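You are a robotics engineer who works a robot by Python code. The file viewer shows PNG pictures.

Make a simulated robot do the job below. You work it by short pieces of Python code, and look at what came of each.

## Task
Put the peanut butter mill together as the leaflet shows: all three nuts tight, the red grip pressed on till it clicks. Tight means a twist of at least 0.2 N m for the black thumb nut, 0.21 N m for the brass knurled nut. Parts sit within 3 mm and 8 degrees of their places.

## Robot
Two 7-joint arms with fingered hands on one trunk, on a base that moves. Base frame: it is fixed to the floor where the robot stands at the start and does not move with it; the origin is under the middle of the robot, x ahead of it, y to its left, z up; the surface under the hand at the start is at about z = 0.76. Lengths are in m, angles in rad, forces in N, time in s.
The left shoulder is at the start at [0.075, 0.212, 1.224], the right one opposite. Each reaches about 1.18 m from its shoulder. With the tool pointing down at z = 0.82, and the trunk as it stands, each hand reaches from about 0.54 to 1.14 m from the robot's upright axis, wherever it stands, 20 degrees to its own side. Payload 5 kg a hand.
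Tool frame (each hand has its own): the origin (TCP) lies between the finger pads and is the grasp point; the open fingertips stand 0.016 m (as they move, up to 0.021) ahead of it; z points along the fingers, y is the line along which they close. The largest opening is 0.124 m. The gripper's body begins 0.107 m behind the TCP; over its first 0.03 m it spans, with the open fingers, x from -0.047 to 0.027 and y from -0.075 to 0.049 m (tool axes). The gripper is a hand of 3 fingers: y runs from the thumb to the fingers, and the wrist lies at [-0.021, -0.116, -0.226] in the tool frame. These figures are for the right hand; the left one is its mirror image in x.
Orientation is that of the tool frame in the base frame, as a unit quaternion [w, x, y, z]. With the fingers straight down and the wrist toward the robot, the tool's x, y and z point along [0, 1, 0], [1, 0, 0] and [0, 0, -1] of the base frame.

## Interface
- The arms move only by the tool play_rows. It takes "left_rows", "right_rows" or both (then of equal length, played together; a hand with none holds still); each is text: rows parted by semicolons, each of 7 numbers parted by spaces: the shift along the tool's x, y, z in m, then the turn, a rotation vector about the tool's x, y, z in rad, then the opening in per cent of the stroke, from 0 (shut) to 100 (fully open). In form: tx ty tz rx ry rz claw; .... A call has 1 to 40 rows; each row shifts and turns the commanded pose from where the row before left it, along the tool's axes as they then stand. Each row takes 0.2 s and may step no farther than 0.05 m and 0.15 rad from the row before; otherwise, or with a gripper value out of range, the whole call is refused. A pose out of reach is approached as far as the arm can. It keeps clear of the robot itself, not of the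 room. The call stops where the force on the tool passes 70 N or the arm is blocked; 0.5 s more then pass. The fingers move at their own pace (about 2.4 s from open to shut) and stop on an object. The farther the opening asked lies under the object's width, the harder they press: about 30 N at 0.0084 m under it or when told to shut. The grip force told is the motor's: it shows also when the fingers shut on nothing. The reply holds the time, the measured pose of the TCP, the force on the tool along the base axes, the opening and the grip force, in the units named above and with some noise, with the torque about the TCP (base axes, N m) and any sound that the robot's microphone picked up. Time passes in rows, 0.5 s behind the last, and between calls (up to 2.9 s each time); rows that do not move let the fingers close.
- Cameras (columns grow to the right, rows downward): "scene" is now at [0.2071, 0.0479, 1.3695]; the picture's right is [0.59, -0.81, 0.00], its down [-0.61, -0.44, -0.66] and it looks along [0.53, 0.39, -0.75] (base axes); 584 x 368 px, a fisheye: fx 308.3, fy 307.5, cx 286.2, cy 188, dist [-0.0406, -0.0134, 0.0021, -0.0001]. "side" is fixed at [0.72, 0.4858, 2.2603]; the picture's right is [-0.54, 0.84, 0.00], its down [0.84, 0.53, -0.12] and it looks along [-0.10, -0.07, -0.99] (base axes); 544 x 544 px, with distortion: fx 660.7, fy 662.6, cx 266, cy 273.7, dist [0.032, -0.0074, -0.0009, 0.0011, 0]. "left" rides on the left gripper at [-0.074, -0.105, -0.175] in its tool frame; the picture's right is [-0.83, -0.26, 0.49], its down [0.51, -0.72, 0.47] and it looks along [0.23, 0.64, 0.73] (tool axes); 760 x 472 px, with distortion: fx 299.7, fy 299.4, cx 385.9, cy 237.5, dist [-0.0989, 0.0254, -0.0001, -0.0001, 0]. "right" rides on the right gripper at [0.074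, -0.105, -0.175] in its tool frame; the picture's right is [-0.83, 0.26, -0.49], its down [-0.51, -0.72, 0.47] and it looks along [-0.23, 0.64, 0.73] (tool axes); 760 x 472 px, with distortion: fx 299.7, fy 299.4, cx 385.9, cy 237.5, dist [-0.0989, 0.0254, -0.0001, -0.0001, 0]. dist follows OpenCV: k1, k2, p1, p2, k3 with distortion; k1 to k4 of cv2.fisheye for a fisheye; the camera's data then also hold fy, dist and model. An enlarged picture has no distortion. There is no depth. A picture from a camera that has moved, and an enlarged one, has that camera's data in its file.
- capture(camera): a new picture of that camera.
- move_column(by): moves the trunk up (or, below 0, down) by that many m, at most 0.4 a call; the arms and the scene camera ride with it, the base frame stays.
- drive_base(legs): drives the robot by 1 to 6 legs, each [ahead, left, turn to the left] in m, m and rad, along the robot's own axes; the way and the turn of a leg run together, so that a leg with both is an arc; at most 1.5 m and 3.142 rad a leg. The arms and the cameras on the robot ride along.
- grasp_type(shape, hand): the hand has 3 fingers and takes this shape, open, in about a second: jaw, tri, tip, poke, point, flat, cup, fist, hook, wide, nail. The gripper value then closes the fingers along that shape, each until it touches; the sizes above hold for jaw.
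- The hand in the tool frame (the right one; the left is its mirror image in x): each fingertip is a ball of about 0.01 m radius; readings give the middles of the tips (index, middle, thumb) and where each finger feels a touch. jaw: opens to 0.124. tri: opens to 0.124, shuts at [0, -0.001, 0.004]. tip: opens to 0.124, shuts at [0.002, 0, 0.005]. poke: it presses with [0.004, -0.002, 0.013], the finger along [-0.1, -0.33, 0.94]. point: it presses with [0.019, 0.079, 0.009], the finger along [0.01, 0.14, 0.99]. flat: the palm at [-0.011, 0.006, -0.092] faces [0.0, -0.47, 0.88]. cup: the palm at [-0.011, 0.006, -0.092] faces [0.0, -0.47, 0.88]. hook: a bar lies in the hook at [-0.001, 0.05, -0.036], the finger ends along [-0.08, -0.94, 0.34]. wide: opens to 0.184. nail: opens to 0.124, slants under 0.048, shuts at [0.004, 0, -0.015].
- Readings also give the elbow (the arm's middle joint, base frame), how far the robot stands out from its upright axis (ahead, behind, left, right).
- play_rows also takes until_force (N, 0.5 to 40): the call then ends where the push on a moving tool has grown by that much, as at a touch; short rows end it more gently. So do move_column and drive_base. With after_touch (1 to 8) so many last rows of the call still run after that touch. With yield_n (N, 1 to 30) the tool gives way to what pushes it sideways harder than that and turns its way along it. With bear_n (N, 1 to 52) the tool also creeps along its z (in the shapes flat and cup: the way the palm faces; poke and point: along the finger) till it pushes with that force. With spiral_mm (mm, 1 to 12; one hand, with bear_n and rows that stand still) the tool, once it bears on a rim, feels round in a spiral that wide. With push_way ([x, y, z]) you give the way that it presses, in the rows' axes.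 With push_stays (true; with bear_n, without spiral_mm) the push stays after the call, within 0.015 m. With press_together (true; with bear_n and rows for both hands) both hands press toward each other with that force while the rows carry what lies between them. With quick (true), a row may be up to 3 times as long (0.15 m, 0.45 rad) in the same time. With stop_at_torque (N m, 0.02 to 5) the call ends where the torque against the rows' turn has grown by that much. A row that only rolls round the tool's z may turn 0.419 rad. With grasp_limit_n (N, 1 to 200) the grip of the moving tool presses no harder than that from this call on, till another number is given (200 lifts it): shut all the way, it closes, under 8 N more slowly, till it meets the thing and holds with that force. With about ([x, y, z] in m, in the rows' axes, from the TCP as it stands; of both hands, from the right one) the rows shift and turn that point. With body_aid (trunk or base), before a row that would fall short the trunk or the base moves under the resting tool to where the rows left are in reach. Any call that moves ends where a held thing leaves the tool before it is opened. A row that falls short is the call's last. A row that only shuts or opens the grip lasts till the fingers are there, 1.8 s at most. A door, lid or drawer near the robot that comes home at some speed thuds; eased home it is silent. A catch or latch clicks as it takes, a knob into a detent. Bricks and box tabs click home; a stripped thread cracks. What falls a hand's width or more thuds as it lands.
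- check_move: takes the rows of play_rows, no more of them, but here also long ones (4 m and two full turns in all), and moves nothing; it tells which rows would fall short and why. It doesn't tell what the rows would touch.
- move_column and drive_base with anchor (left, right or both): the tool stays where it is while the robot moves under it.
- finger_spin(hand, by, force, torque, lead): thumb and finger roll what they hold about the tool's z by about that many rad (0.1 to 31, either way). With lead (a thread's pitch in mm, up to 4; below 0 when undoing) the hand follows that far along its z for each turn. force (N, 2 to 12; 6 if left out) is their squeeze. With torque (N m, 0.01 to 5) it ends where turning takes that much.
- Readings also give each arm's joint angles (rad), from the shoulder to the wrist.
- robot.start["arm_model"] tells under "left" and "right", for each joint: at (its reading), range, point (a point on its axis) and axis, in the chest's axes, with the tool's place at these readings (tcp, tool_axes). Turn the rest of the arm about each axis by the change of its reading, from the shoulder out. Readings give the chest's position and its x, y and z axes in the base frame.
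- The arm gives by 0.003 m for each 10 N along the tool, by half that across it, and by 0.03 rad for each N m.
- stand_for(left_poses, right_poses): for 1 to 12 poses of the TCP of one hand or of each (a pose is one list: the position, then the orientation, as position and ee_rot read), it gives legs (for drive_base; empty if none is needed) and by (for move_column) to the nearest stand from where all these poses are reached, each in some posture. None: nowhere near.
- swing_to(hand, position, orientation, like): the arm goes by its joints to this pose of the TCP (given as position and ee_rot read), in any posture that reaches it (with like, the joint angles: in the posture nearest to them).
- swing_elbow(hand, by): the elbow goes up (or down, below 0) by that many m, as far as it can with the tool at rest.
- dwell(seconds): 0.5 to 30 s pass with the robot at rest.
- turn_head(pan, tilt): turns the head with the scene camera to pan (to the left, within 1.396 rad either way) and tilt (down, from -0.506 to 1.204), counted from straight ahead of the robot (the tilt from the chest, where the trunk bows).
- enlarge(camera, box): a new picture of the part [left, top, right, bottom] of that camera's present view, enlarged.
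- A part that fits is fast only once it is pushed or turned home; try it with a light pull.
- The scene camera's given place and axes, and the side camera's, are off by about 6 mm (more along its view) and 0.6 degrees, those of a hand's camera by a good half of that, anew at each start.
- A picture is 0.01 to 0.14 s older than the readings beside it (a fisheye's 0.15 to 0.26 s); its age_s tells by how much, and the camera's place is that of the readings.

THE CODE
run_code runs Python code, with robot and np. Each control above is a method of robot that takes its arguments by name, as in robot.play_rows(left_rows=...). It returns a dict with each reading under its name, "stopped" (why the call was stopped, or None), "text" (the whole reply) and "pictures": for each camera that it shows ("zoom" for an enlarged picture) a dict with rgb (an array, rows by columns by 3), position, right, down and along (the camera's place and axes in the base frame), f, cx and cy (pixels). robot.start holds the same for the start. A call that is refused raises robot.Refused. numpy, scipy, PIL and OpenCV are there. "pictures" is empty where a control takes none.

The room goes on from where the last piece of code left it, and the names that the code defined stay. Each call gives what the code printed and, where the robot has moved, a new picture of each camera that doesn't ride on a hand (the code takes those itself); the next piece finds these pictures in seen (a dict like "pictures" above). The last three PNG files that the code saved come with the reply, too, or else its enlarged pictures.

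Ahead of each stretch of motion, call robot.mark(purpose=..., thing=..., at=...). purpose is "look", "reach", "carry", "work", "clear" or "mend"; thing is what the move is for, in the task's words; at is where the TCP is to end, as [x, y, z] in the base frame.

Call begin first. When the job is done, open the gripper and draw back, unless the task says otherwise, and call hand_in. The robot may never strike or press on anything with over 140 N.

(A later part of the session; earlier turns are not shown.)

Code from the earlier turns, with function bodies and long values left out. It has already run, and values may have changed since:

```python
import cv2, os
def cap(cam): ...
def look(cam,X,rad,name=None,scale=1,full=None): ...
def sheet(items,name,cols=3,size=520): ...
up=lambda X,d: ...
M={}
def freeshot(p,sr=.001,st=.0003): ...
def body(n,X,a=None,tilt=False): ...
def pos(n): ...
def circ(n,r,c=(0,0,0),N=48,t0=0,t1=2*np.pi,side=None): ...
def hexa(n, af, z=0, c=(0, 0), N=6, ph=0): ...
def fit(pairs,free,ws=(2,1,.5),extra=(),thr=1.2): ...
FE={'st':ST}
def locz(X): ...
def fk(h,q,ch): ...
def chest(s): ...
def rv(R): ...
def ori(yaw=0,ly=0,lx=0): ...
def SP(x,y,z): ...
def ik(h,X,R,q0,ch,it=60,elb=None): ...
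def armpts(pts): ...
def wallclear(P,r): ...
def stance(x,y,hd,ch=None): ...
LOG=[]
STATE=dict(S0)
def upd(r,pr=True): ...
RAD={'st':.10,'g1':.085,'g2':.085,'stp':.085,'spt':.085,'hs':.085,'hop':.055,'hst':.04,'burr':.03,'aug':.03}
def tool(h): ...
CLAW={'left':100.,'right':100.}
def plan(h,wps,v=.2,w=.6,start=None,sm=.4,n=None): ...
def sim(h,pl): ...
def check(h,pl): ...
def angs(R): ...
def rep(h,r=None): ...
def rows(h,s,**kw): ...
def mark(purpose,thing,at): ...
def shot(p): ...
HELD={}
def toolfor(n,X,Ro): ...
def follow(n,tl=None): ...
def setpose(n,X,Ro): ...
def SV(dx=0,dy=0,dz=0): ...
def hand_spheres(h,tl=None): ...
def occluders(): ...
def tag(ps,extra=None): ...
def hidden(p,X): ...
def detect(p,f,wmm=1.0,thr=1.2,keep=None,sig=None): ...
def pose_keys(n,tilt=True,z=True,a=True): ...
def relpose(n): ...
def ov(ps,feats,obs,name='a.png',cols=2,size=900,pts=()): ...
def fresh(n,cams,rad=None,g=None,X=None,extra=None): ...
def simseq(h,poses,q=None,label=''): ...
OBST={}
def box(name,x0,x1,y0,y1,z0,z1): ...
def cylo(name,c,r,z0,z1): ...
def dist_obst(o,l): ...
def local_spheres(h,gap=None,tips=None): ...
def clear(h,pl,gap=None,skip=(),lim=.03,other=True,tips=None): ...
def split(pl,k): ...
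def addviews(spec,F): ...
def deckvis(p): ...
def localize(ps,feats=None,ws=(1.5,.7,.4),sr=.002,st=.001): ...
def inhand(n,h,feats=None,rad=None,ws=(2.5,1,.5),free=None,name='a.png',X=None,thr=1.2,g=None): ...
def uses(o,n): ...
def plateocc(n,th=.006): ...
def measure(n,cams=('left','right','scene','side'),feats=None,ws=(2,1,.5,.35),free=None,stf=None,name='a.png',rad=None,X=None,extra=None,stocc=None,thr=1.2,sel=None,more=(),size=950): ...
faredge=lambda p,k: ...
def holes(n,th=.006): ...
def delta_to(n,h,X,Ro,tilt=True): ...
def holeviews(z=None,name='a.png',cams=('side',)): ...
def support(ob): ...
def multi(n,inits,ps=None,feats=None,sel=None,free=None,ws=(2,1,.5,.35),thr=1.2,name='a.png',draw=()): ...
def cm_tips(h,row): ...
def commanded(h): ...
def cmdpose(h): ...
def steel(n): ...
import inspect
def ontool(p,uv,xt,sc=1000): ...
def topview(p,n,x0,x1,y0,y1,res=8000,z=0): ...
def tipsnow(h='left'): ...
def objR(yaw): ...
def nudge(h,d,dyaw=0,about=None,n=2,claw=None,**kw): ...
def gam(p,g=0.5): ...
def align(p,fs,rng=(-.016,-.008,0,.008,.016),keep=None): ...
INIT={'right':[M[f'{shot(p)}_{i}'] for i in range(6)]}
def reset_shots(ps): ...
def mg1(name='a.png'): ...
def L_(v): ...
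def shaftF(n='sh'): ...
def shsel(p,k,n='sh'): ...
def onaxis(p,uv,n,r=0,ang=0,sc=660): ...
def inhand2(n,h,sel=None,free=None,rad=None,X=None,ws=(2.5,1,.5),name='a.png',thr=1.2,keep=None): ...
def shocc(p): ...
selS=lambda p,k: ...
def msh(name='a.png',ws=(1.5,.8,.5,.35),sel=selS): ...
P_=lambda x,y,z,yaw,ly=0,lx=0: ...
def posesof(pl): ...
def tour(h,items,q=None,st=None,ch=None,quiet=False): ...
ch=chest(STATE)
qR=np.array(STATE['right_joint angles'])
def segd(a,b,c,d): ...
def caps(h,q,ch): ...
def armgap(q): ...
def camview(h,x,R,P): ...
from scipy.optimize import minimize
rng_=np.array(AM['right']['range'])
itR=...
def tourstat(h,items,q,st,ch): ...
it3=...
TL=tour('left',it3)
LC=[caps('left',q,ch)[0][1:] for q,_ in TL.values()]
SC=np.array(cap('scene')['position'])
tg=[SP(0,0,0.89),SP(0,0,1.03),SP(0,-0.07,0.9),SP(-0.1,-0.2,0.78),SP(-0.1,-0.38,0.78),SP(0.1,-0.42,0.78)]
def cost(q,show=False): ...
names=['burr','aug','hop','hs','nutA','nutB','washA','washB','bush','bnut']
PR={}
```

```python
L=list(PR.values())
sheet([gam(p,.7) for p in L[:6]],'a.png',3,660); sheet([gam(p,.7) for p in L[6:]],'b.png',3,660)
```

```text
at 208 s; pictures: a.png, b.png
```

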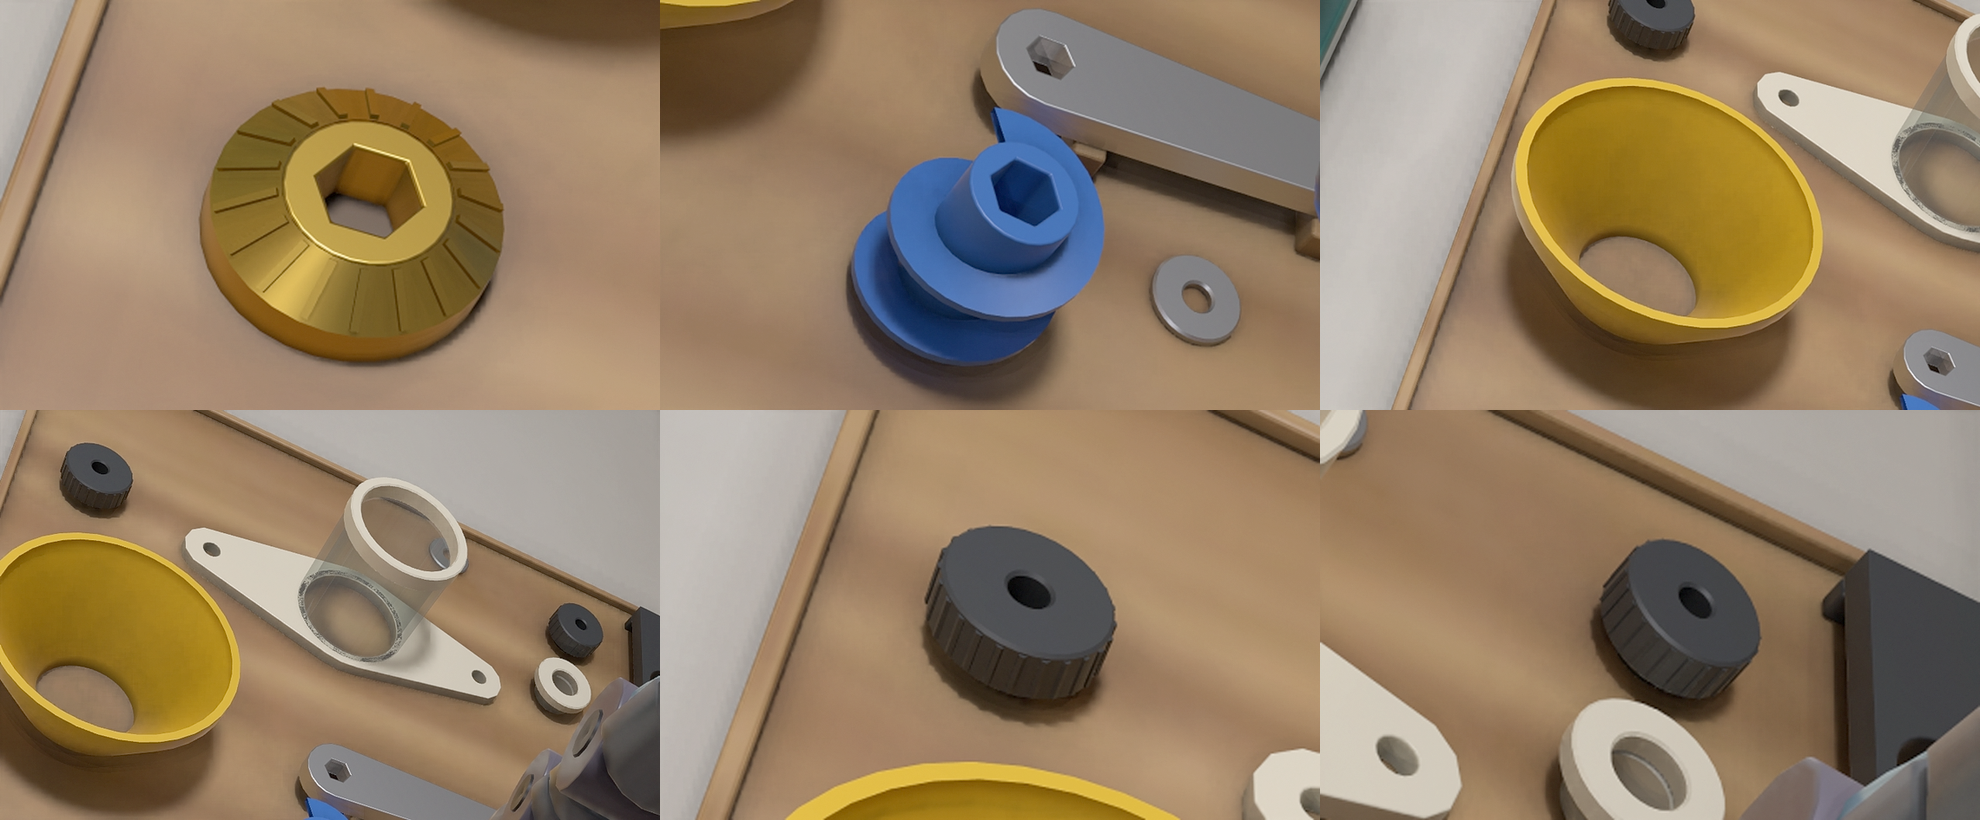

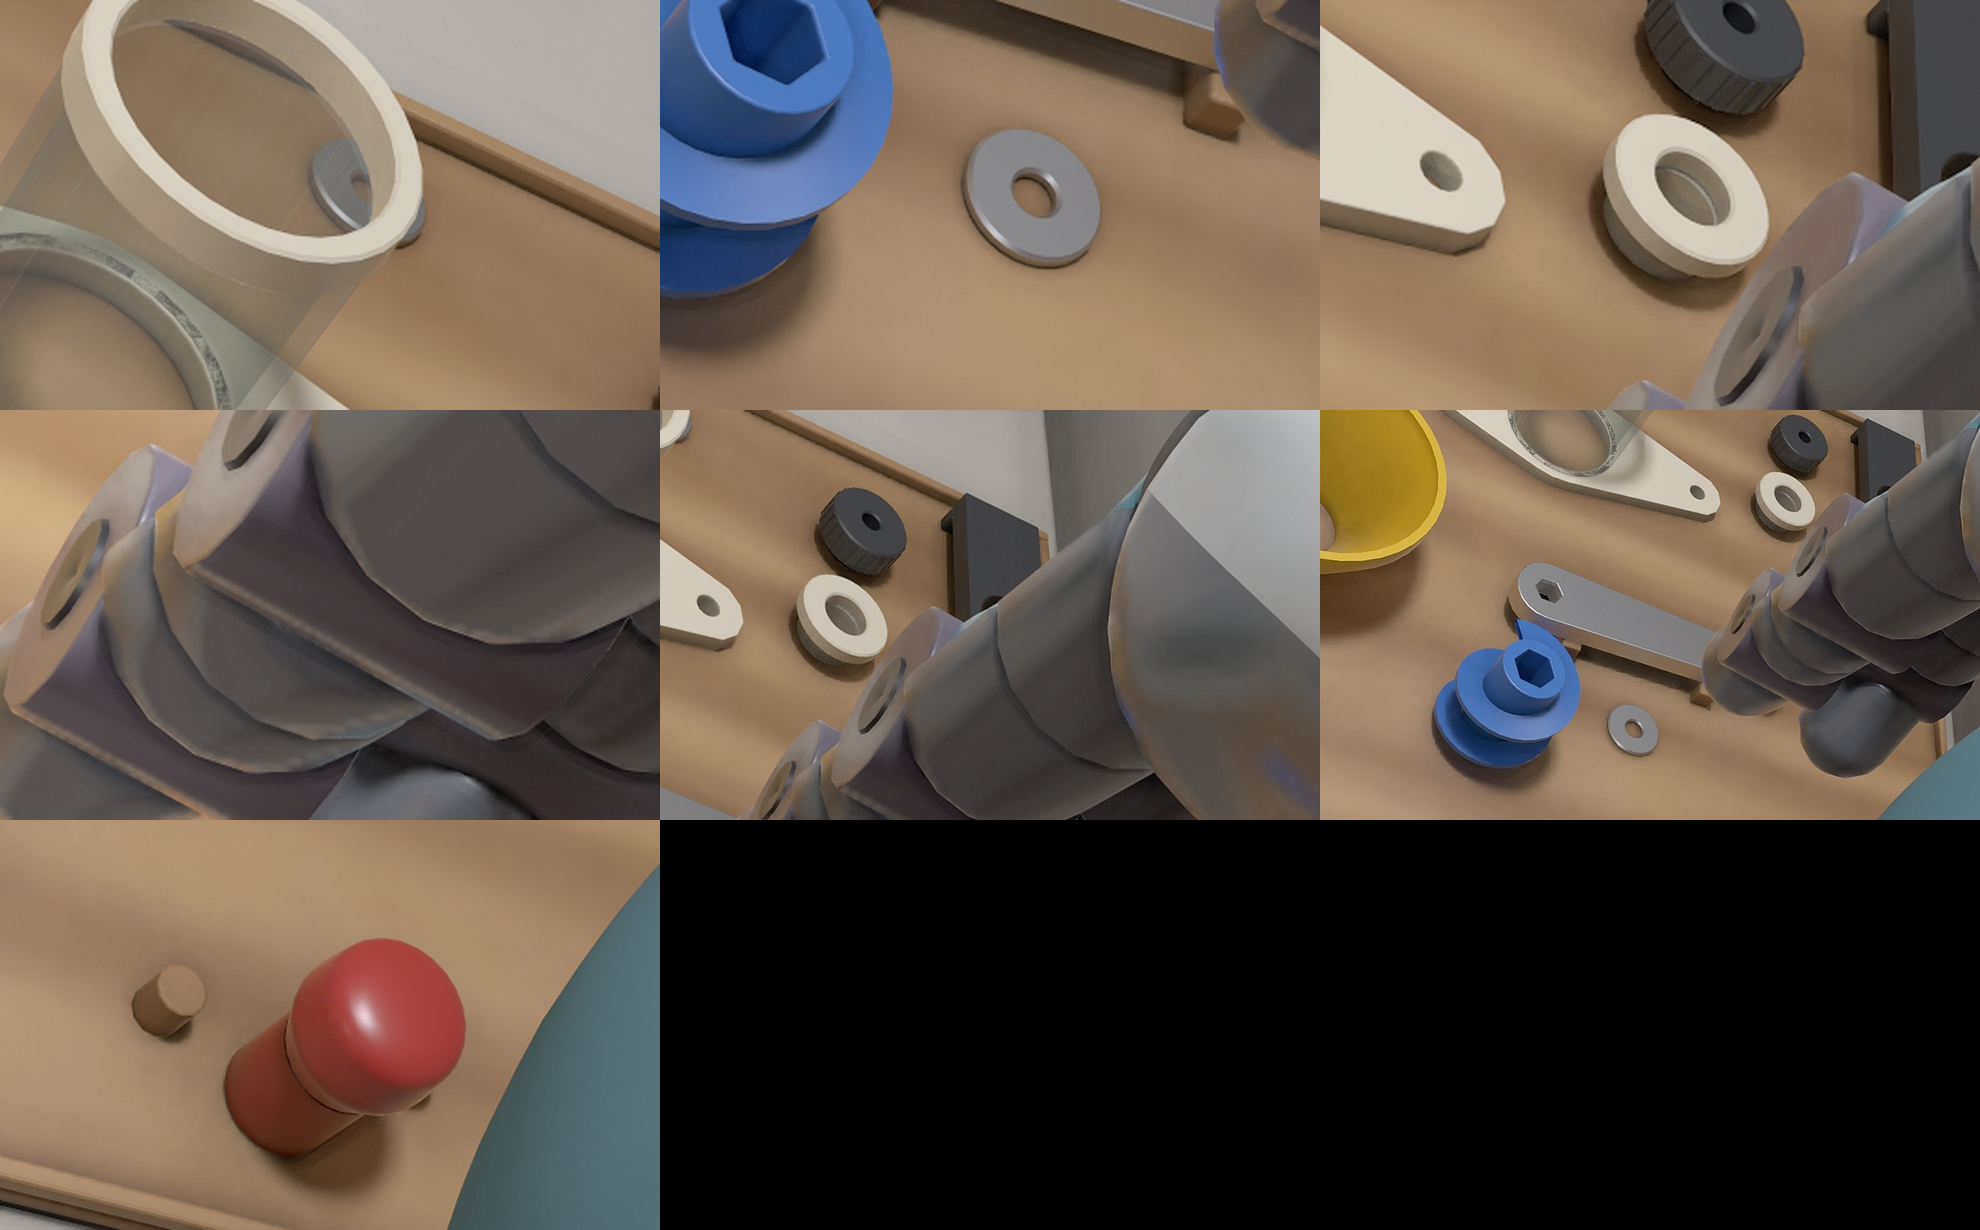

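```python
for p in PR.values():
    tag([p]); p['shot']='rpark'
freeshot(PR['burr'],.003,.001); reset_shots([PR['burr']])
print({k:round(float(v),5) for k,v in M.items() if k.startswith(('burr.','aug.'))}, FE.get('burr',{}).keys(), FE.get('aug',{}).keys())
M.update({'bu.rt':0.0115,'bu.R':0.0205,'bu.h1':-0.008,'bu.H':-0.014,'bu.af':0.0135})
body('bu',pos('burr'),M['burr.a'],True)
FE['bu']={'top':circ('bu','bu.rt',N=40),'hex':hexa('bu','bu.af'),'band':circ('bu','bu.R',(0,0,'bu.h1'),N=48),'bot':circ('bu','bu.R',(0,0,'bu.H'),N=48,side='near')}; RAD['bu']=0.03
ps=[PR['burr']]+tag([look('side',pos('bu'),0.03)])
ov(ps,list(FE['bu'].values()),[],'a.png',2,950)
```

```text
{'burr.x': 0.57403, 'burr.y': 0.19295, 'burr.z': 0.77941, 'burr.a': 1.96833, 'burr.ro': 0.01157, 'aug.x': 0.63703, 'aug.y': 0.11886, 'aug.z': 0.81121, 'aug.a': -2.36314, 'aug.ro': 0.01123, 'burr.af': 0.01354, 'aug.af': 0.01302} dict_keys(['ro', 'hex']) dict_keys(['ro', 'hex'])
at 208 s; pictures: a.png
```

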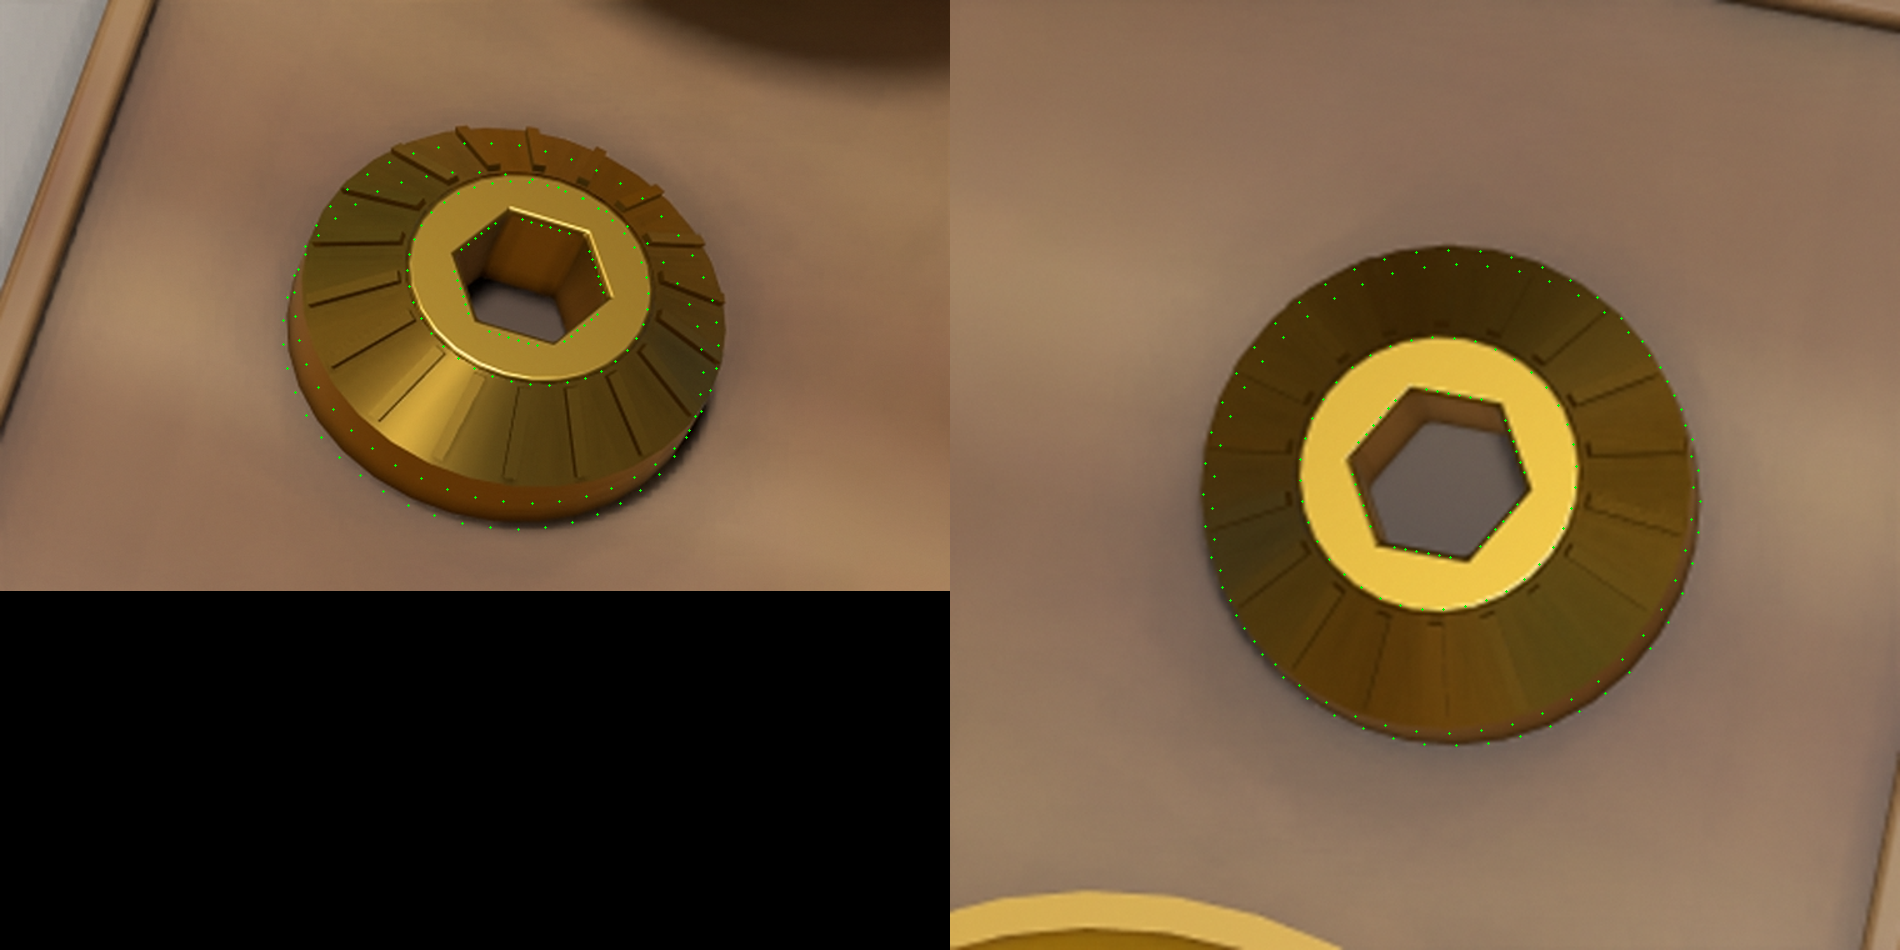

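```python
M['bu.h1']=-0.007
sk=set(freeshot(PR['burr'],.004,.002))
ob,e=fit([(p,FE['bu'][k]) for p in ps for k in ('top','hex')],lambda k:k in sk or k in('bu.x','bu.y','bu.a','bu.rt','bu.af'),(1.2,.6,.35)); print(e)
ob,e=fit([(p,f) for p in ps for k,f in FE['bu'].items() if not(p['cam']=='side' and k=='band')],lambda k:k in sk or k in('bu.x','bu.y','bu.a','bu.rt','bu.af','bu.R','bu.h1','bu.H'),(1,.6,.35)); print(e)
relpose('bu'); print({k:round(float(v),5) for k,v in M.items() if k.startswith('bu.')})
ov(ps,list(FE['bu'].values()),ob,'a.png',2,950)
```

```text
0.4742350532898029
0.5066917849999285
bu at [-0.1071 -0.1939  0.7794] yaw 89.77 top leans (x,y) deg [0. 0.]
{'bu.rt': 0.01155, 'bu.R': 0.02042, 'bu.h1': -0.00575, 'bu.H': -0.01362, 'bu.af': 0.01362, 'bu.x': 0.57404, 'bu.y': 0.193, 'bu.z': 0.77941, 'bu.a': 1.96893, 'bu.rx': 0.0, 'bu.ry': 0.0}
at 208 s; pictures: a.png
```

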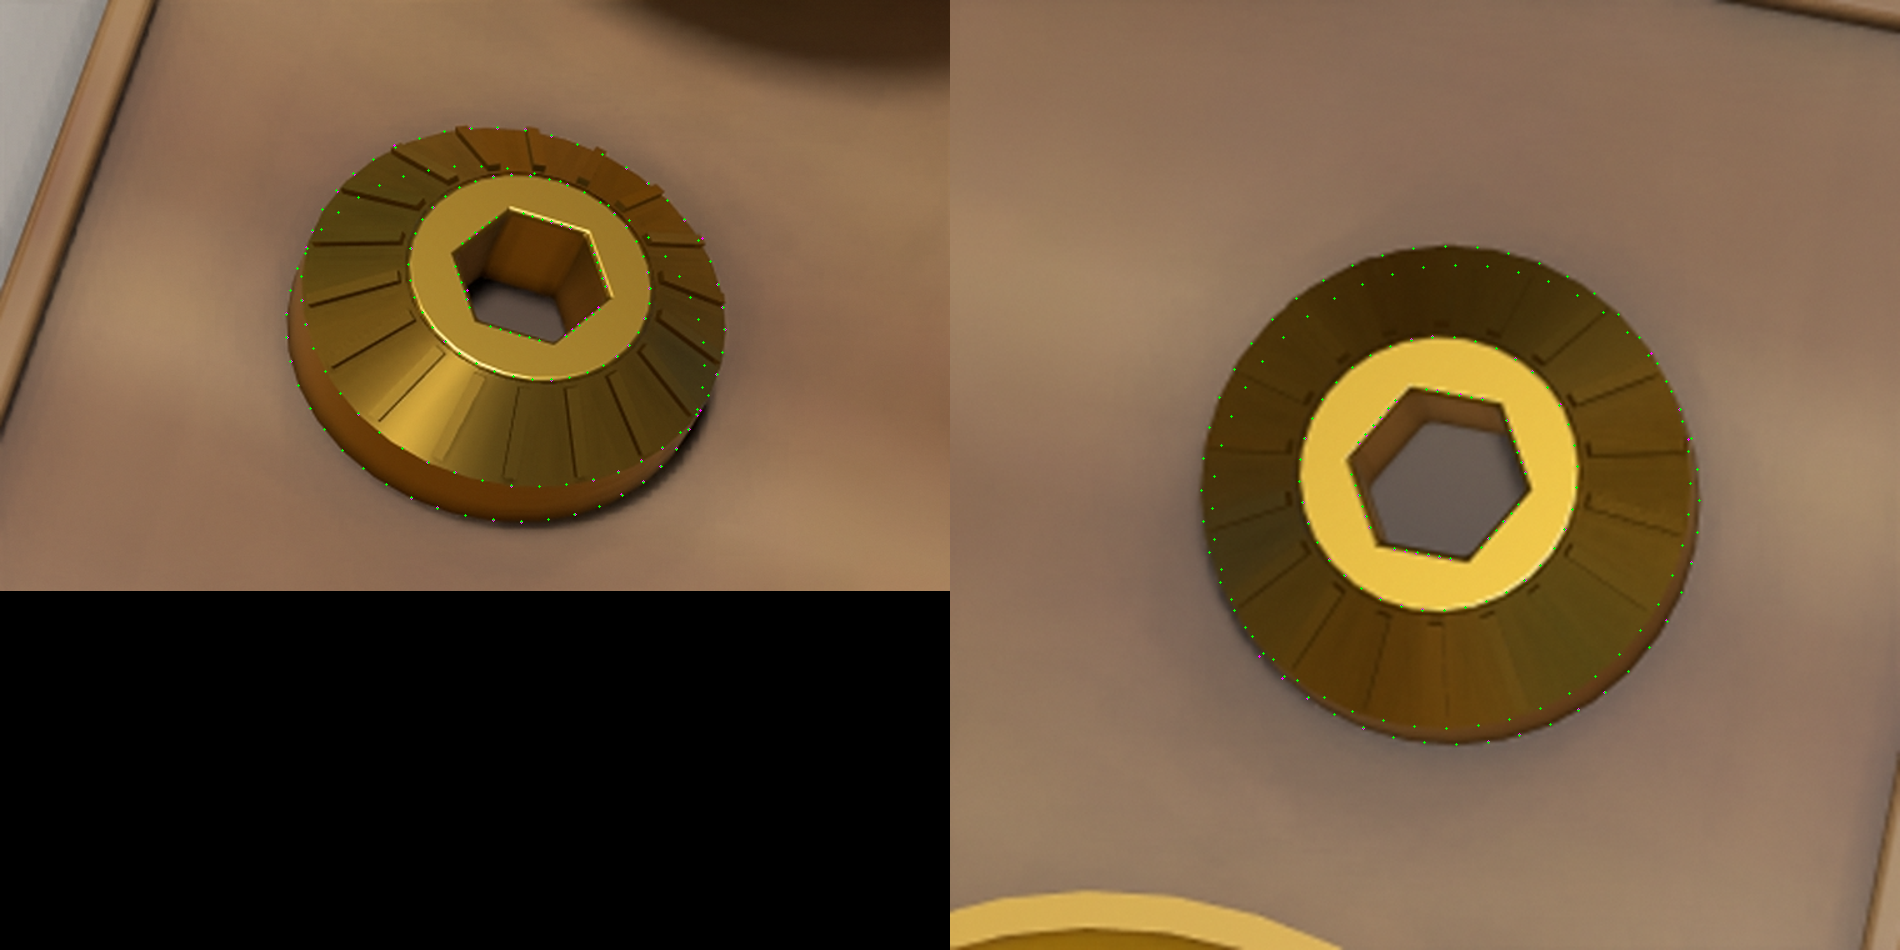

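```python
def rowsof(pl):
    x,R=pl[0]; out=[]
    for X,Q,c in pl[1]:
        t=R.T@(X-x); w=rv(R.T@Q); out.append('%.5f %.5f %.5f %.5f %.5f %.5f %.1f'%(*t,*w,c)); x,R=X,Q
    return out
def both(plL,plR,**kw):
    a,b=rowsof(plL),rowsof(plR); n=max(len(a),len(b))
    a+=['0 0 0 0 0 0 %.1f'%plL[1][-1][2]]*(n-len(a)); b+=['0 0 0 0 0 0 %.1f'%plR[1][-1][2]]*(n-len(b))
    r=robot.play_rows(left_rows=';'.join(a),right_rows=';'.join(b),**kw); upd(r,False); CLAW['left']=plL[1][-1][2]; CLAW['right']=plR[1][-1][2]; rep('left'); rep('right'); return r
def pairgap(plL,plR):
    ch=chest(STATE); qL=np.array(STATE['left_joint angles']); qR_=np.array(STATE['right_joint angles']); g=[]
    for i in range(max(len(plL[1]),len(plR[1]))):
        a=plL[1][min(i,len(plL[1])-1)]; b=plR[1][min(i,len(plR[1])-1)]
        qL=ik('left',a[0],a[1],qL,ch,it=8)[0]; qR_=ik('right',b[0],b[1],qR_,ch,it=8)[0]
        g.append(min(segd(a_,b_,e,f)-r1-r2 for a_,b_,r1 in caps('right',qR_,ch)[0][1:] for e,f,r2 in caps('left',qL,ch)[0][1:]))
    return np.round(g,2)
mark('clear','shaft',SP(0,0,1.05))
r=rows('left','0 0 0 0 0 0 28')
HELD.pop('sh',None); setpose('sh',SP(0,-0.0006,0.8852),objR(85.7))
OBST['shaft']=cylo(0,0,0.008,0.885,1.022) if False else OBST['shaft']
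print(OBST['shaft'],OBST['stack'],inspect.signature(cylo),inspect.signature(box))
x,R=tool('left')
plL=plan('left',[(up(x,0.05),R,{'v':0.08}),(SP(-0.075,-0.07,1.05),ori(20,15,0),{'t':1.2}),(SP(-0.10,-0.15,0.93),ori(35,30,0),{'t':1.2})],v=0.15)
plR=plan('right',[(SP(-0.30,-0.30,0.84),ori(-15,0,0)),(SP(-0.35,-0.33,0.60),ori(-15,0,0))],v=0.2)
sim('left',plL); sim('right',plR); print(pairgap(plL,plR))
print(robot.check_move(right_rows=';'.join(rowsof(plR)))['text'][:400])
```

```text
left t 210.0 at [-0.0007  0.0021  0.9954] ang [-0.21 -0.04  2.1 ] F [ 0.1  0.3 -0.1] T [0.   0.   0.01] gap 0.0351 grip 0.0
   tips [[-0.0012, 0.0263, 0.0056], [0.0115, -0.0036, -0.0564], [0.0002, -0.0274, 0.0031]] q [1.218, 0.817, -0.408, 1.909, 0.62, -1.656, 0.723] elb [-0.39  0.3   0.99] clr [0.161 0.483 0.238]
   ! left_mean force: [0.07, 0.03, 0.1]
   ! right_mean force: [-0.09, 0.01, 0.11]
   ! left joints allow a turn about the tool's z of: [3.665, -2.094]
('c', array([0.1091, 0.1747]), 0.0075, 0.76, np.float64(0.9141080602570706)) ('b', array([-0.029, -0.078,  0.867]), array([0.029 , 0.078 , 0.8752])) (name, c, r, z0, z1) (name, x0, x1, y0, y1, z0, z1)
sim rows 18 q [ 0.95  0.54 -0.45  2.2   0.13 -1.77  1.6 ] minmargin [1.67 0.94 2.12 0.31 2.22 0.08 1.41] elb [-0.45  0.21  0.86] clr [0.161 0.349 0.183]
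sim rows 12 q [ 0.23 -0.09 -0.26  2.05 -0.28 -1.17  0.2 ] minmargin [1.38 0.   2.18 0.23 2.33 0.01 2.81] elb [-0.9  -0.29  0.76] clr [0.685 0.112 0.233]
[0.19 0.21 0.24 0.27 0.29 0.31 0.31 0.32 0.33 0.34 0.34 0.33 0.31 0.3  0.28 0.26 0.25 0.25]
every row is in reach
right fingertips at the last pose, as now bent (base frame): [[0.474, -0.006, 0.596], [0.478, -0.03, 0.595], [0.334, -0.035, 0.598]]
at 210 s; pictures: scene, side
```

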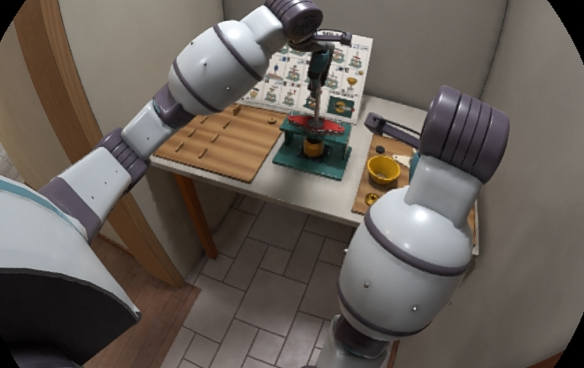

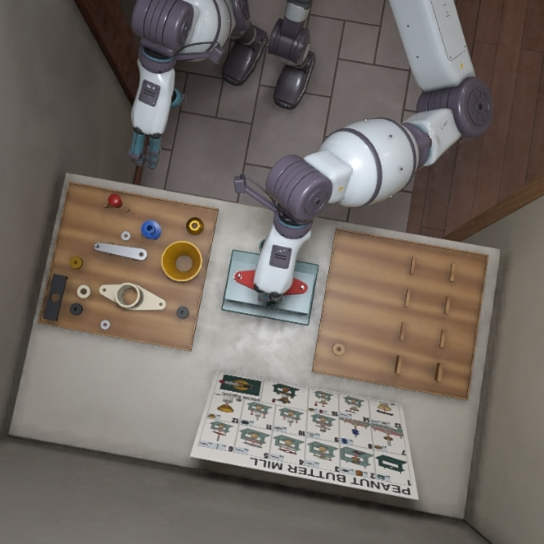

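```python
import inspect
for k,v in OBST.items(): print(k, type(v), getattr(v,'shape',None))
print(tool('left'), angs(tool('left')[1]) if True else '')
rep('left'); rep('right')
print(len(plL), type(plL[0]), len(plL[1]))
for r_ in plL[1]: print(np.round(locz(r_[0]) if False else r_[0],4), r_[2])
try:
    print(check('left',plL))
except Exception as e: print('err',e)
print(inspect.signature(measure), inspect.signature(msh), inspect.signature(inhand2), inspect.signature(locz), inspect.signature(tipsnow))
```

```text
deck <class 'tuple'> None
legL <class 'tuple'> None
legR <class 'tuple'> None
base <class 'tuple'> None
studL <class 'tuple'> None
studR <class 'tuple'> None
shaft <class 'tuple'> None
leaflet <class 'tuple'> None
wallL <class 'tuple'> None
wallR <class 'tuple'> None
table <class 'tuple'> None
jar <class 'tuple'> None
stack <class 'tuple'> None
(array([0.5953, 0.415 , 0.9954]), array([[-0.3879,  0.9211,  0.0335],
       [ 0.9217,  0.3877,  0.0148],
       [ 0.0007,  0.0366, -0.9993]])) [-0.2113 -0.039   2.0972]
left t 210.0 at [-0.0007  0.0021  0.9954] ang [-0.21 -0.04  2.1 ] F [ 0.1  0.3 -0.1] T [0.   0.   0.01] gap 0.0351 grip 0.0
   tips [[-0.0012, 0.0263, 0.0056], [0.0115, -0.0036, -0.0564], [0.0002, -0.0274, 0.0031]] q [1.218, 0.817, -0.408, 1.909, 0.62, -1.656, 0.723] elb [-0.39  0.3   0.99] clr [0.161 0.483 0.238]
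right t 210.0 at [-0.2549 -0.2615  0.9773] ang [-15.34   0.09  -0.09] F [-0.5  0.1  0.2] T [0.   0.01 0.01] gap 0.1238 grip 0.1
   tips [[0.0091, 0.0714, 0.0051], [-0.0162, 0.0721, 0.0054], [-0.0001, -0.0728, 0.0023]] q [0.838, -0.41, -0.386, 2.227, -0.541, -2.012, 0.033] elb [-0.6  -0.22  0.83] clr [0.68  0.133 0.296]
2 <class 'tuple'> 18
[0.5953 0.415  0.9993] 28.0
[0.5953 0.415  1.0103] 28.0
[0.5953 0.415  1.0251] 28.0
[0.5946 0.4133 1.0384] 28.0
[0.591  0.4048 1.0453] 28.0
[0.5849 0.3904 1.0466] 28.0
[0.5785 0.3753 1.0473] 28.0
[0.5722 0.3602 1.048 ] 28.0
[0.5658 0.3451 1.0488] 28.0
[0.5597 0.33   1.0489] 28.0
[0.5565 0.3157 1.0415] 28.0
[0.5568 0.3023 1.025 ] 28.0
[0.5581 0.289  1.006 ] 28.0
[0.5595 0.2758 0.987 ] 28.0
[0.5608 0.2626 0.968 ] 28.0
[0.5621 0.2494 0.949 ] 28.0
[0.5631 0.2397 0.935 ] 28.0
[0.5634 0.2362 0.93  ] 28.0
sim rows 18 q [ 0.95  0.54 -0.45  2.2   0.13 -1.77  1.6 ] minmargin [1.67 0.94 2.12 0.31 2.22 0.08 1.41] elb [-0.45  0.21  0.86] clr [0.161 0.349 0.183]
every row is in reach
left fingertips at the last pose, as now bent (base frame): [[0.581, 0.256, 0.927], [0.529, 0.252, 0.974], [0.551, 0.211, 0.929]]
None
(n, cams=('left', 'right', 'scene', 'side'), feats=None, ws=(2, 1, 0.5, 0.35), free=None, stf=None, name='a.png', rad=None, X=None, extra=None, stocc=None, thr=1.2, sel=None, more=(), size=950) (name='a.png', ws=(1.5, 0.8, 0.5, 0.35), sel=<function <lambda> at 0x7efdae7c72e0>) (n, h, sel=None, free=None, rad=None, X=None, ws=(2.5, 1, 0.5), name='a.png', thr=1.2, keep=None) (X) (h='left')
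at 210 s; pictures: scene, side
```

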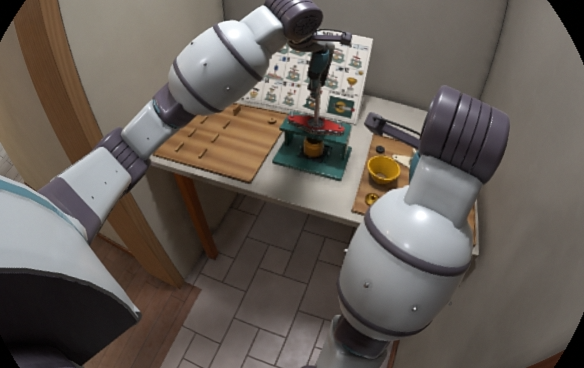

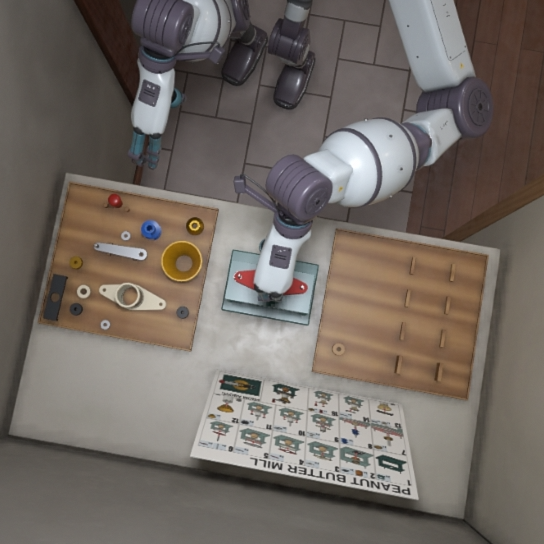

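```python
for k,v in OBST.items(): print(k, v)
o=msh()
print(o)
print(pos('sh'), locz(pos('sh')))
```

```text
deck ('b', array([-0.034 , -0.09  ,  0.8572]), array([0.05  , 0.09  , 0.8662]))
legL ('b', array([0.   , 0.076, 0.77 ]), array([0.05  , 0.09  , 0.8662]))
legR ('b', array([ 0.  , -0.09,  0.77]), array([ 0.05  , -0.076 ,  0.8662]))
base ('b', array([-0.07, -0.1 ,  0.76]), array([0.07 , 0.1  , 0.774]))
studL ('c', array([0.   , 0.066]), 0.003, np.float64(0.8662056647279589), np.float64(0.9062056647279589))
studR ('c', array([ 0.   , -0.066]), 0.003, np.float64(0.8662056647279589), np.float64(0.9062056647279589))
shaft ('c', array([0.1091, 0.1747]), 0.0075, 0.76, np.float64(0.9141080602570706))
leaflet ('leaf',)
wallL ('b', array([-0.31 ,  0.512,  0.   ]), array([1, 1, 3]))
wallR ('b', array([-2, -1,  0]), array([ 1.   , -0.518,  3.   ]))
table ('b', array([-0.18, -0.52,  0.72]), array([0.43 , 0.52 , 0.766]))
jar ('c', array([0, 0]), 0.0275, 0.77, 0.828)
stack ('b', array([-0.029, -0.078,  0.867]), array([0.029 , 0.078 , 0.8752]))
res 0.95 {'left': [2.3, 2.9, 0.9, 0.2, 0.3, 0.4], 'right': [1.8, -0.1, 1.1, -1.3, -1.6, -1.0], 'scene': [0.7, -1.9, 0.8, 1.3, 0.4, 1.2]}
sh at [ 0.0003 -0.0004  0.8851] yaw 85.49 top leans (x,y) deg [-0.5  -0.22]
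pilot tip off hole (mm) [  0.5    0.28 -10.11]
None
[0.5972 0.4132 0.8851] [ 0.0003 -0.0004  0.8851]
at 210 s; pictures: a.png
```

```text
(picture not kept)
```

```python
cylo('shaft',(0,0),0.007,0.885,1.0216)
box('stack',-0.029,0.029,-0.078,0.078,0.867,0.885)
print(OBST['shaft'],OBST['stack'])
print(clear('left',plL))
print(clear('right',plR))
print(pairgap(plL,plR))
for r_ in plL[1]: print(np.round(locz(r_[0]),4), np.round(angs(r_[1]),1))
```

```text
('c', array([0, 0]), 0.007, 0.885, 1.0216) ('b', array([-0.029, -0.078,  0.867]), array([0.029, 0.078, 0.885]))
clear: shaft 7.3 mm (row 1), other arm 14.5 mm (row 18)
None
clear: 
None
[0.19 0.21 0.24 0.27 0.29 0.31 0.31 0.32 0.33 0.34 0.34 0.33 0.31 0.3  0.28 0.26 0.25 0.25]
[-0.0007  0.0021  0.9993] [-0.2 -0.   2.1]
[-0.0007  0.0021  1.0103] [-0.2 -0.   2.1]
[-0.0007  0.0021  1.0251] [-0.2 -0.   2.1]
[-0.002   0.0008  1.0384] [0.1 0.2 2.1]
[-0.0086 -0.0056  1.0453] [2.  1.6 2.1]
[-0.0199 -0.0166  1.0466] [5.1 3.9 2.1]
[-0.0317 -0.028   1.0473] [8.3 6.3 1.9]
[-0.0434 -0.0394  1.048 ] [11.5  8.7  1.5]
[-0.0552 -0.0508  1.0488] [14.7 11.1  1.1]
[-0.0667 -0.0622  1.0489] [17.8 13.4  0.5]
[-0.0752 -0.0742  1.0415] [20.6 15.8  0.2]
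[-0.0802 -0.0867  1.025 ] [23.1 18.1  0.3]
[-0.0842 -0.0993  1.006 ] [25.5 20.5  0.5]
[-0.0881 -0.112   0.987 ] [27.9 22.9  0.5]
[-0.0921 -0.1247  0.968 ] [30.3 25.3  0.4]
[-0.096  -0.1373  0.949 ] [32.6 27.6  0.3]
[-0.099  -0.1467  0.935 ] [34.4 29.4  0.1]
[-0.1  -0.15  0.93] [35. 30. -0.]
at 210 s; pictures: none, as the robot has not moved
```

```python
mark('clear','shaft',SP(-0.10,-0.15,0.93))
r=both(plL,plR)
print(r['stopped'])
INIT.pop('right',None)
```

```text
left t 211.9 at [-0.016  -0.0158  1.0479] ang [4.55 3.99 2.27] F [-0.1  1.2 -0.4] T [-0.01  0.04  0.02] gap 0.0354 grip 0.0
   tips [[-0.0012, 0.0263, 0.0056], [0.0115, -0.0036, -0.0564], [-0.0001, -0.0271, 0.0038]] q [1.283, 0.785, -0.38, 1.955, 0.628, -1.773, 0.826] elb [-0.37  0.29  1.  ] clr [0.171 0.471 0.239]
right t 211.9 at [-0.3031 -0.2975  0.8044] ang [-15.22   0.24   0.14] F [ 0.2  0.1 -0.7] T [0. 0. 0.] gap 0.1239 grip 0.1
   tips [[0.0091, 0.0714, 0.0051], [-0.0162, 0.0721, 0.0054], [-0.0001, -0.0728, 0.0023]] q [0.681, 0.171, -0.607, 2.264, -0.134, -1.789, 0.585] elb [-0.73 -0.46  0.76] clr [ 0.745 -0.     0.295]
stopped in row 8 (right hand): the arm was blocked (forearm on something outside); the commanded pose is now the measured one
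at 212 s; pictures: scene, side
```

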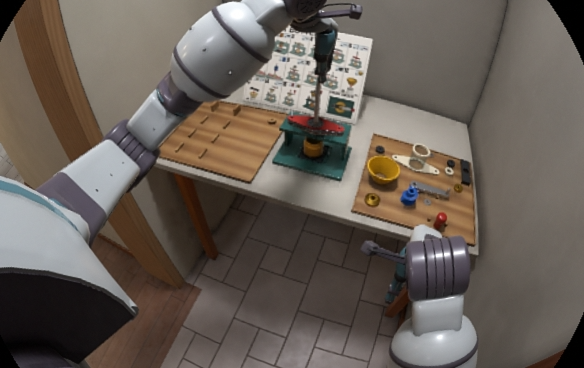

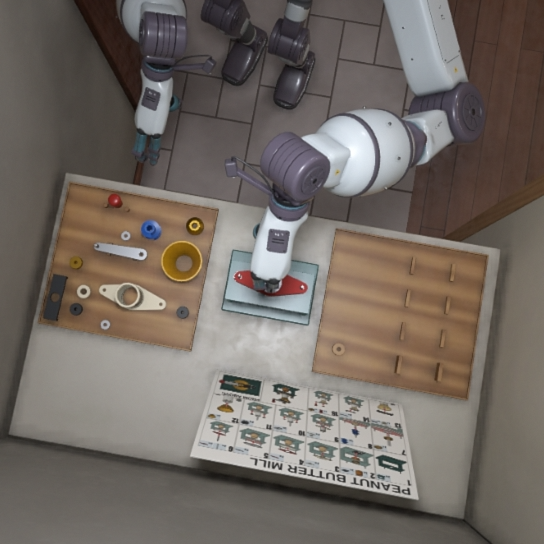

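```python
print(STATE['text'])
print(sim('right',plR))
for k in LOG[-2]: 
    if 'elbow' in k or 'joint' in k: print(k, LOG[-2][k], LOG[-1][k])
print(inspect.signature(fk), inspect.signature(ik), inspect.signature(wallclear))
```

```text
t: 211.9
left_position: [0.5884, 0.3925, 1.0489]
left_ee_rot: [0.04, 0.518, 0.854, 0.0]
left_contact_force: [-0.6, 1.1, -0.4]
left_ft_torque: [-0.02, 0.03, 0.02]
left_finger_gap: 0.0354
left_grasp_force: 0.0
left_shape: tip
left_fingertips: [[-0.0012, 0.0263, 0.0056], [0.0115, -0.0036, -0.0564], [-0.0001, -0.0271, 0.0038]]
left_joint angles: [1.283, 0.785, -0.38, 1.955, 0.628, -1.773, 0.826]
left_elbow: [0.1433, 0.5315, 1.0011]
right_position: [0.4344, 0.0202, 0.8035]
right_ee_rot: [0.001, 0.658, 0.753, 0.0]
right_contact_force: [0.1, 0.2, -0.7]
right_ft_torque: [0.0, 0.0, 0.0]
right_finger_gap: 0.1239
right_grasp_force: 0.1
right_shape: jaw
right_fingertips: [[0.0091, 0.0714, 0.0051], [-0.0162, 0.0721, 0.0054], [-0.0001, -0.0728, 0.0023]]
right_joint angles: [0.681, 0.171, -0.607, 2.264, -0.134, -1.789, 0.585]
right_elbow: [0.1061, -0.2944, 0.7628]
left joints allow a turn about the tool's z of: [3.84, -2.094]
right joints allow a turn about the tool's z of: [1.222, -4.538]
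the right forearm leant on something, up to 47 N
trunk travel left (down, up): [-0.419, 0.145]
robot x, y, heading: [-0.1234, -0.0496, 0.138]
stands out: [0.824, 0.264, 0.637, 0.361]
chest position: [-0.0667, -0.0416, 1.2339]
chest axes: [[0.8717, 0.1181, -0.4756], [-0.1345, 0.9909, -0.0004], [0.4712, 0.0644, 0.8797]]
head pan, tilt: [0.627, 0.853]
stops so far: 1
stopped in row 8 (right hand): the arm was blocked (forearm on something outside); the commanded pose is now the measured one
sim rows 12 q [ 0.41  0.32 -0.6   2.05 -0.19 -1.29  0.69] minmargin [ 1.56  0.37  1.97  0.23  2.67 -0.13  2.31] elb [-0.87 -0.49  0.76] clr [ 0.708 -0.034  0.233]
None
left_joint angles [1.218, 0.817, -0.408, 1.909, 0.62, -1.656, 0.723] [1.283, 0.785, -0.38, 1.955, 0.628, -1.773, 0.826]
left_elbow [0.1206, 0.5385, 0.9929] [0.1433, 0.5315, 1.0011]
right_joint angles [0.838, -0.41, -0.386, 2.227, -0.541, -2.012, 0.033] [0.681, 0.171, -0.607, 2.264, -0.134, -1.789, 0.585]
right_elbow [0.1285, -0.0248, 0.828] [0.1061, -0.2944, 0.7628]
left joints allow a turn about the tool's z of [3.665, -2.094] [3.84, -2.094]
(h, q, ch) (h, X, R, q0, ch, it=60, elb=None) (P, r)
at 212 s; pictures: none, as the robot has not moved
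```

```python
ch=chest(STATE); qR0=np.array(STATE['right_joint angles']); X,R=tool('right')
def jac(h,q,ch):
    x,R,pts,axs=fk(h,q,ch)
    return np.array([np.r_[np.cross(axs[i],x-pts[i]),axs[i]] for i in range(7)]).T
def selfmotion(h,q,ch,sg,n=40,st=0.03):
    x0,R0,_,_=fk(h,q,ch); q=q.copy(); prev=None; out=[]
    for i in range(n):
        J=jac(h,q,ch); nv=np.linalg.svd(J)[2][-1]
        if prev is None: nv=nv*np.sign(nv[2])*sg
        elif nv@prev<0: nv=-nv
        prev=nv; q=q+st*nv
        for _ in range(3):
            x,R,pts,_a=fk(h,q,ch); e=np.r_[x0-x,cv2.Rodrigues(R0@R.T)[0].ravel()]
            q=q+np.linalg.pinv(jac(h,q,ch))@e
        out.append((q.copy(),fk(h,q,ch)[2]))
    return out
print('now',locz(fk('right',qR0,ch)[2][3]), wallclear(*armpts(fk('right',qR0,ch)[2])), 'shoulder',locz(fk('right',qR0,ch)[2][1]),'wrist',locz(fk('right',qR0,ch)[2][5]))
for sg in (1,-1):
    for q,pts in selfmotion('right',qR0,ch,sg)[3::4]:
        print(sg,q.round(2),locz(pts[3]).round(3),np.round(wallclear(*armpts(pts)),3))
```

```text
now [-0.7313 -0.458   0.7632] [ 0.7448 -0.      0.2952] shoulder [-0.8275 -0.3679  1.2245] wrist [-0.4221 -0.2863  1.0299]
1 [ 0.64  0.11 -0.56  2.26 -0.18 -1.78  0.51] [-0.74  -0.428  0.757] [0.745 0.03  0.295]
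1 [ 0.61  0.05 -0.52  2.26 -0.22 -1.76  0.44] [-0.749 -0.398  0.752] [0.745 0.06  0.295]
1 [ 0.57 -0.01 -0.48  2.26 -0.26 -1.74  0.36] [-0.756 -0.366  0.75 ] [0.745 0.088 0.295]
1 [ 0.54 -0.07 -0.44  2.26 -0.31 -1.72  0.29] [-0.762 -0.334  0.75 ] [0.745 0.098 0.295]
1 [ 0.51 -0.14 -0.4   2.26 -0.35 -1.7   0.21] [-0.768 -0.302  0.753] [0.745 0.109 0.295]
1 [ 0.48 -0.21 -0.37  2.26 -0.38 -1.67  0.14] [-0.772 -0.269  0.758] [0.745 0.119 0.295]
1 [ 0.46 -0.28 -0.33  2.26 -0.42 -1.64  0.06] [-0.775 -0.236  0.766] [0.735 0.129 0.295]
1 [ 0.43 -0.35 -0.3   2.26 -0.45 -1.61 -0.01] [-0.776 -0.203  0.777] [0.721 0.139 0.295]
1 [ 0.41 -0.42 -0.26  2.26 -0.49 -1.57 -0.08] [-0.776 -0.171  0.79 ] [0.707 0.149 0.295]
1 [ 0.39 -0.49 -0.23  2.26 -0.52 -1.53 -0.15] [-0.775 -0.14   0.805] [0.689 0.159 0.295]
-1 [ 0.72  0.23 -0.65  2.26 -0.09 -1.8   0.66] [-0.721 -0.486  0.772] [ 0.745 -0.028  0.295]
-1 [ 0.77  0.28 -0.7   2.26 -0.05 -1.8   0.73] [-0.711 -0.513  0.782] [ 0.745 -0.055  0.295]
-1 [ 0.81  0.33 -0.75  2.26 -0.   -1.8   0.81] [-0.7   -0.539  0.795] [ 0.745 -0.081  0.295]
-1 [ 0.86  0.37 -0.81  2.26  0.04 -1.8   0.88] [-0.688 -0.562  0.809] [ 0.745 -0.104  0.295]
-1 [ 0.91  0.42 -0.86  2.26  0.08 -1.8   0.95] [-0.677 -0.585  0.824] [ 0.745 -0.127  0.295]
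-1 [ 0.97  0.46 -0.92  2.26  0.13 -1.79  1.02] [-0.665 -0.605  0.84 ] [ 0.745 -0.147  0.295]
-1 [ 1.02  0.49 -0.98  2.26  0.17 -1.78  1.08] [-0.652 -0.623  0.858] [ 0.745 -0.165  0.295]
-1 [ 1.08  0.53 -1.04  2.26  0.2  -1.77  1.15] [-0.64  -0.64   0.877] [ 0.745 -0.182  0.295]
-1 [ 1.14  0.55 -1.11  2.26  0.24 -1.76  1.21] [-0.628 -0.655  0.896] [ 0.745 -0.197  0.295]
-1 [ 1.21  0.58 -1.18  2.26  0.27 -1.74  1.27] [-0.616 -0.668  0.916] [ 0.745 -0.21   0.295]
at 212 s; pictures: none, as the robot has not moved
```

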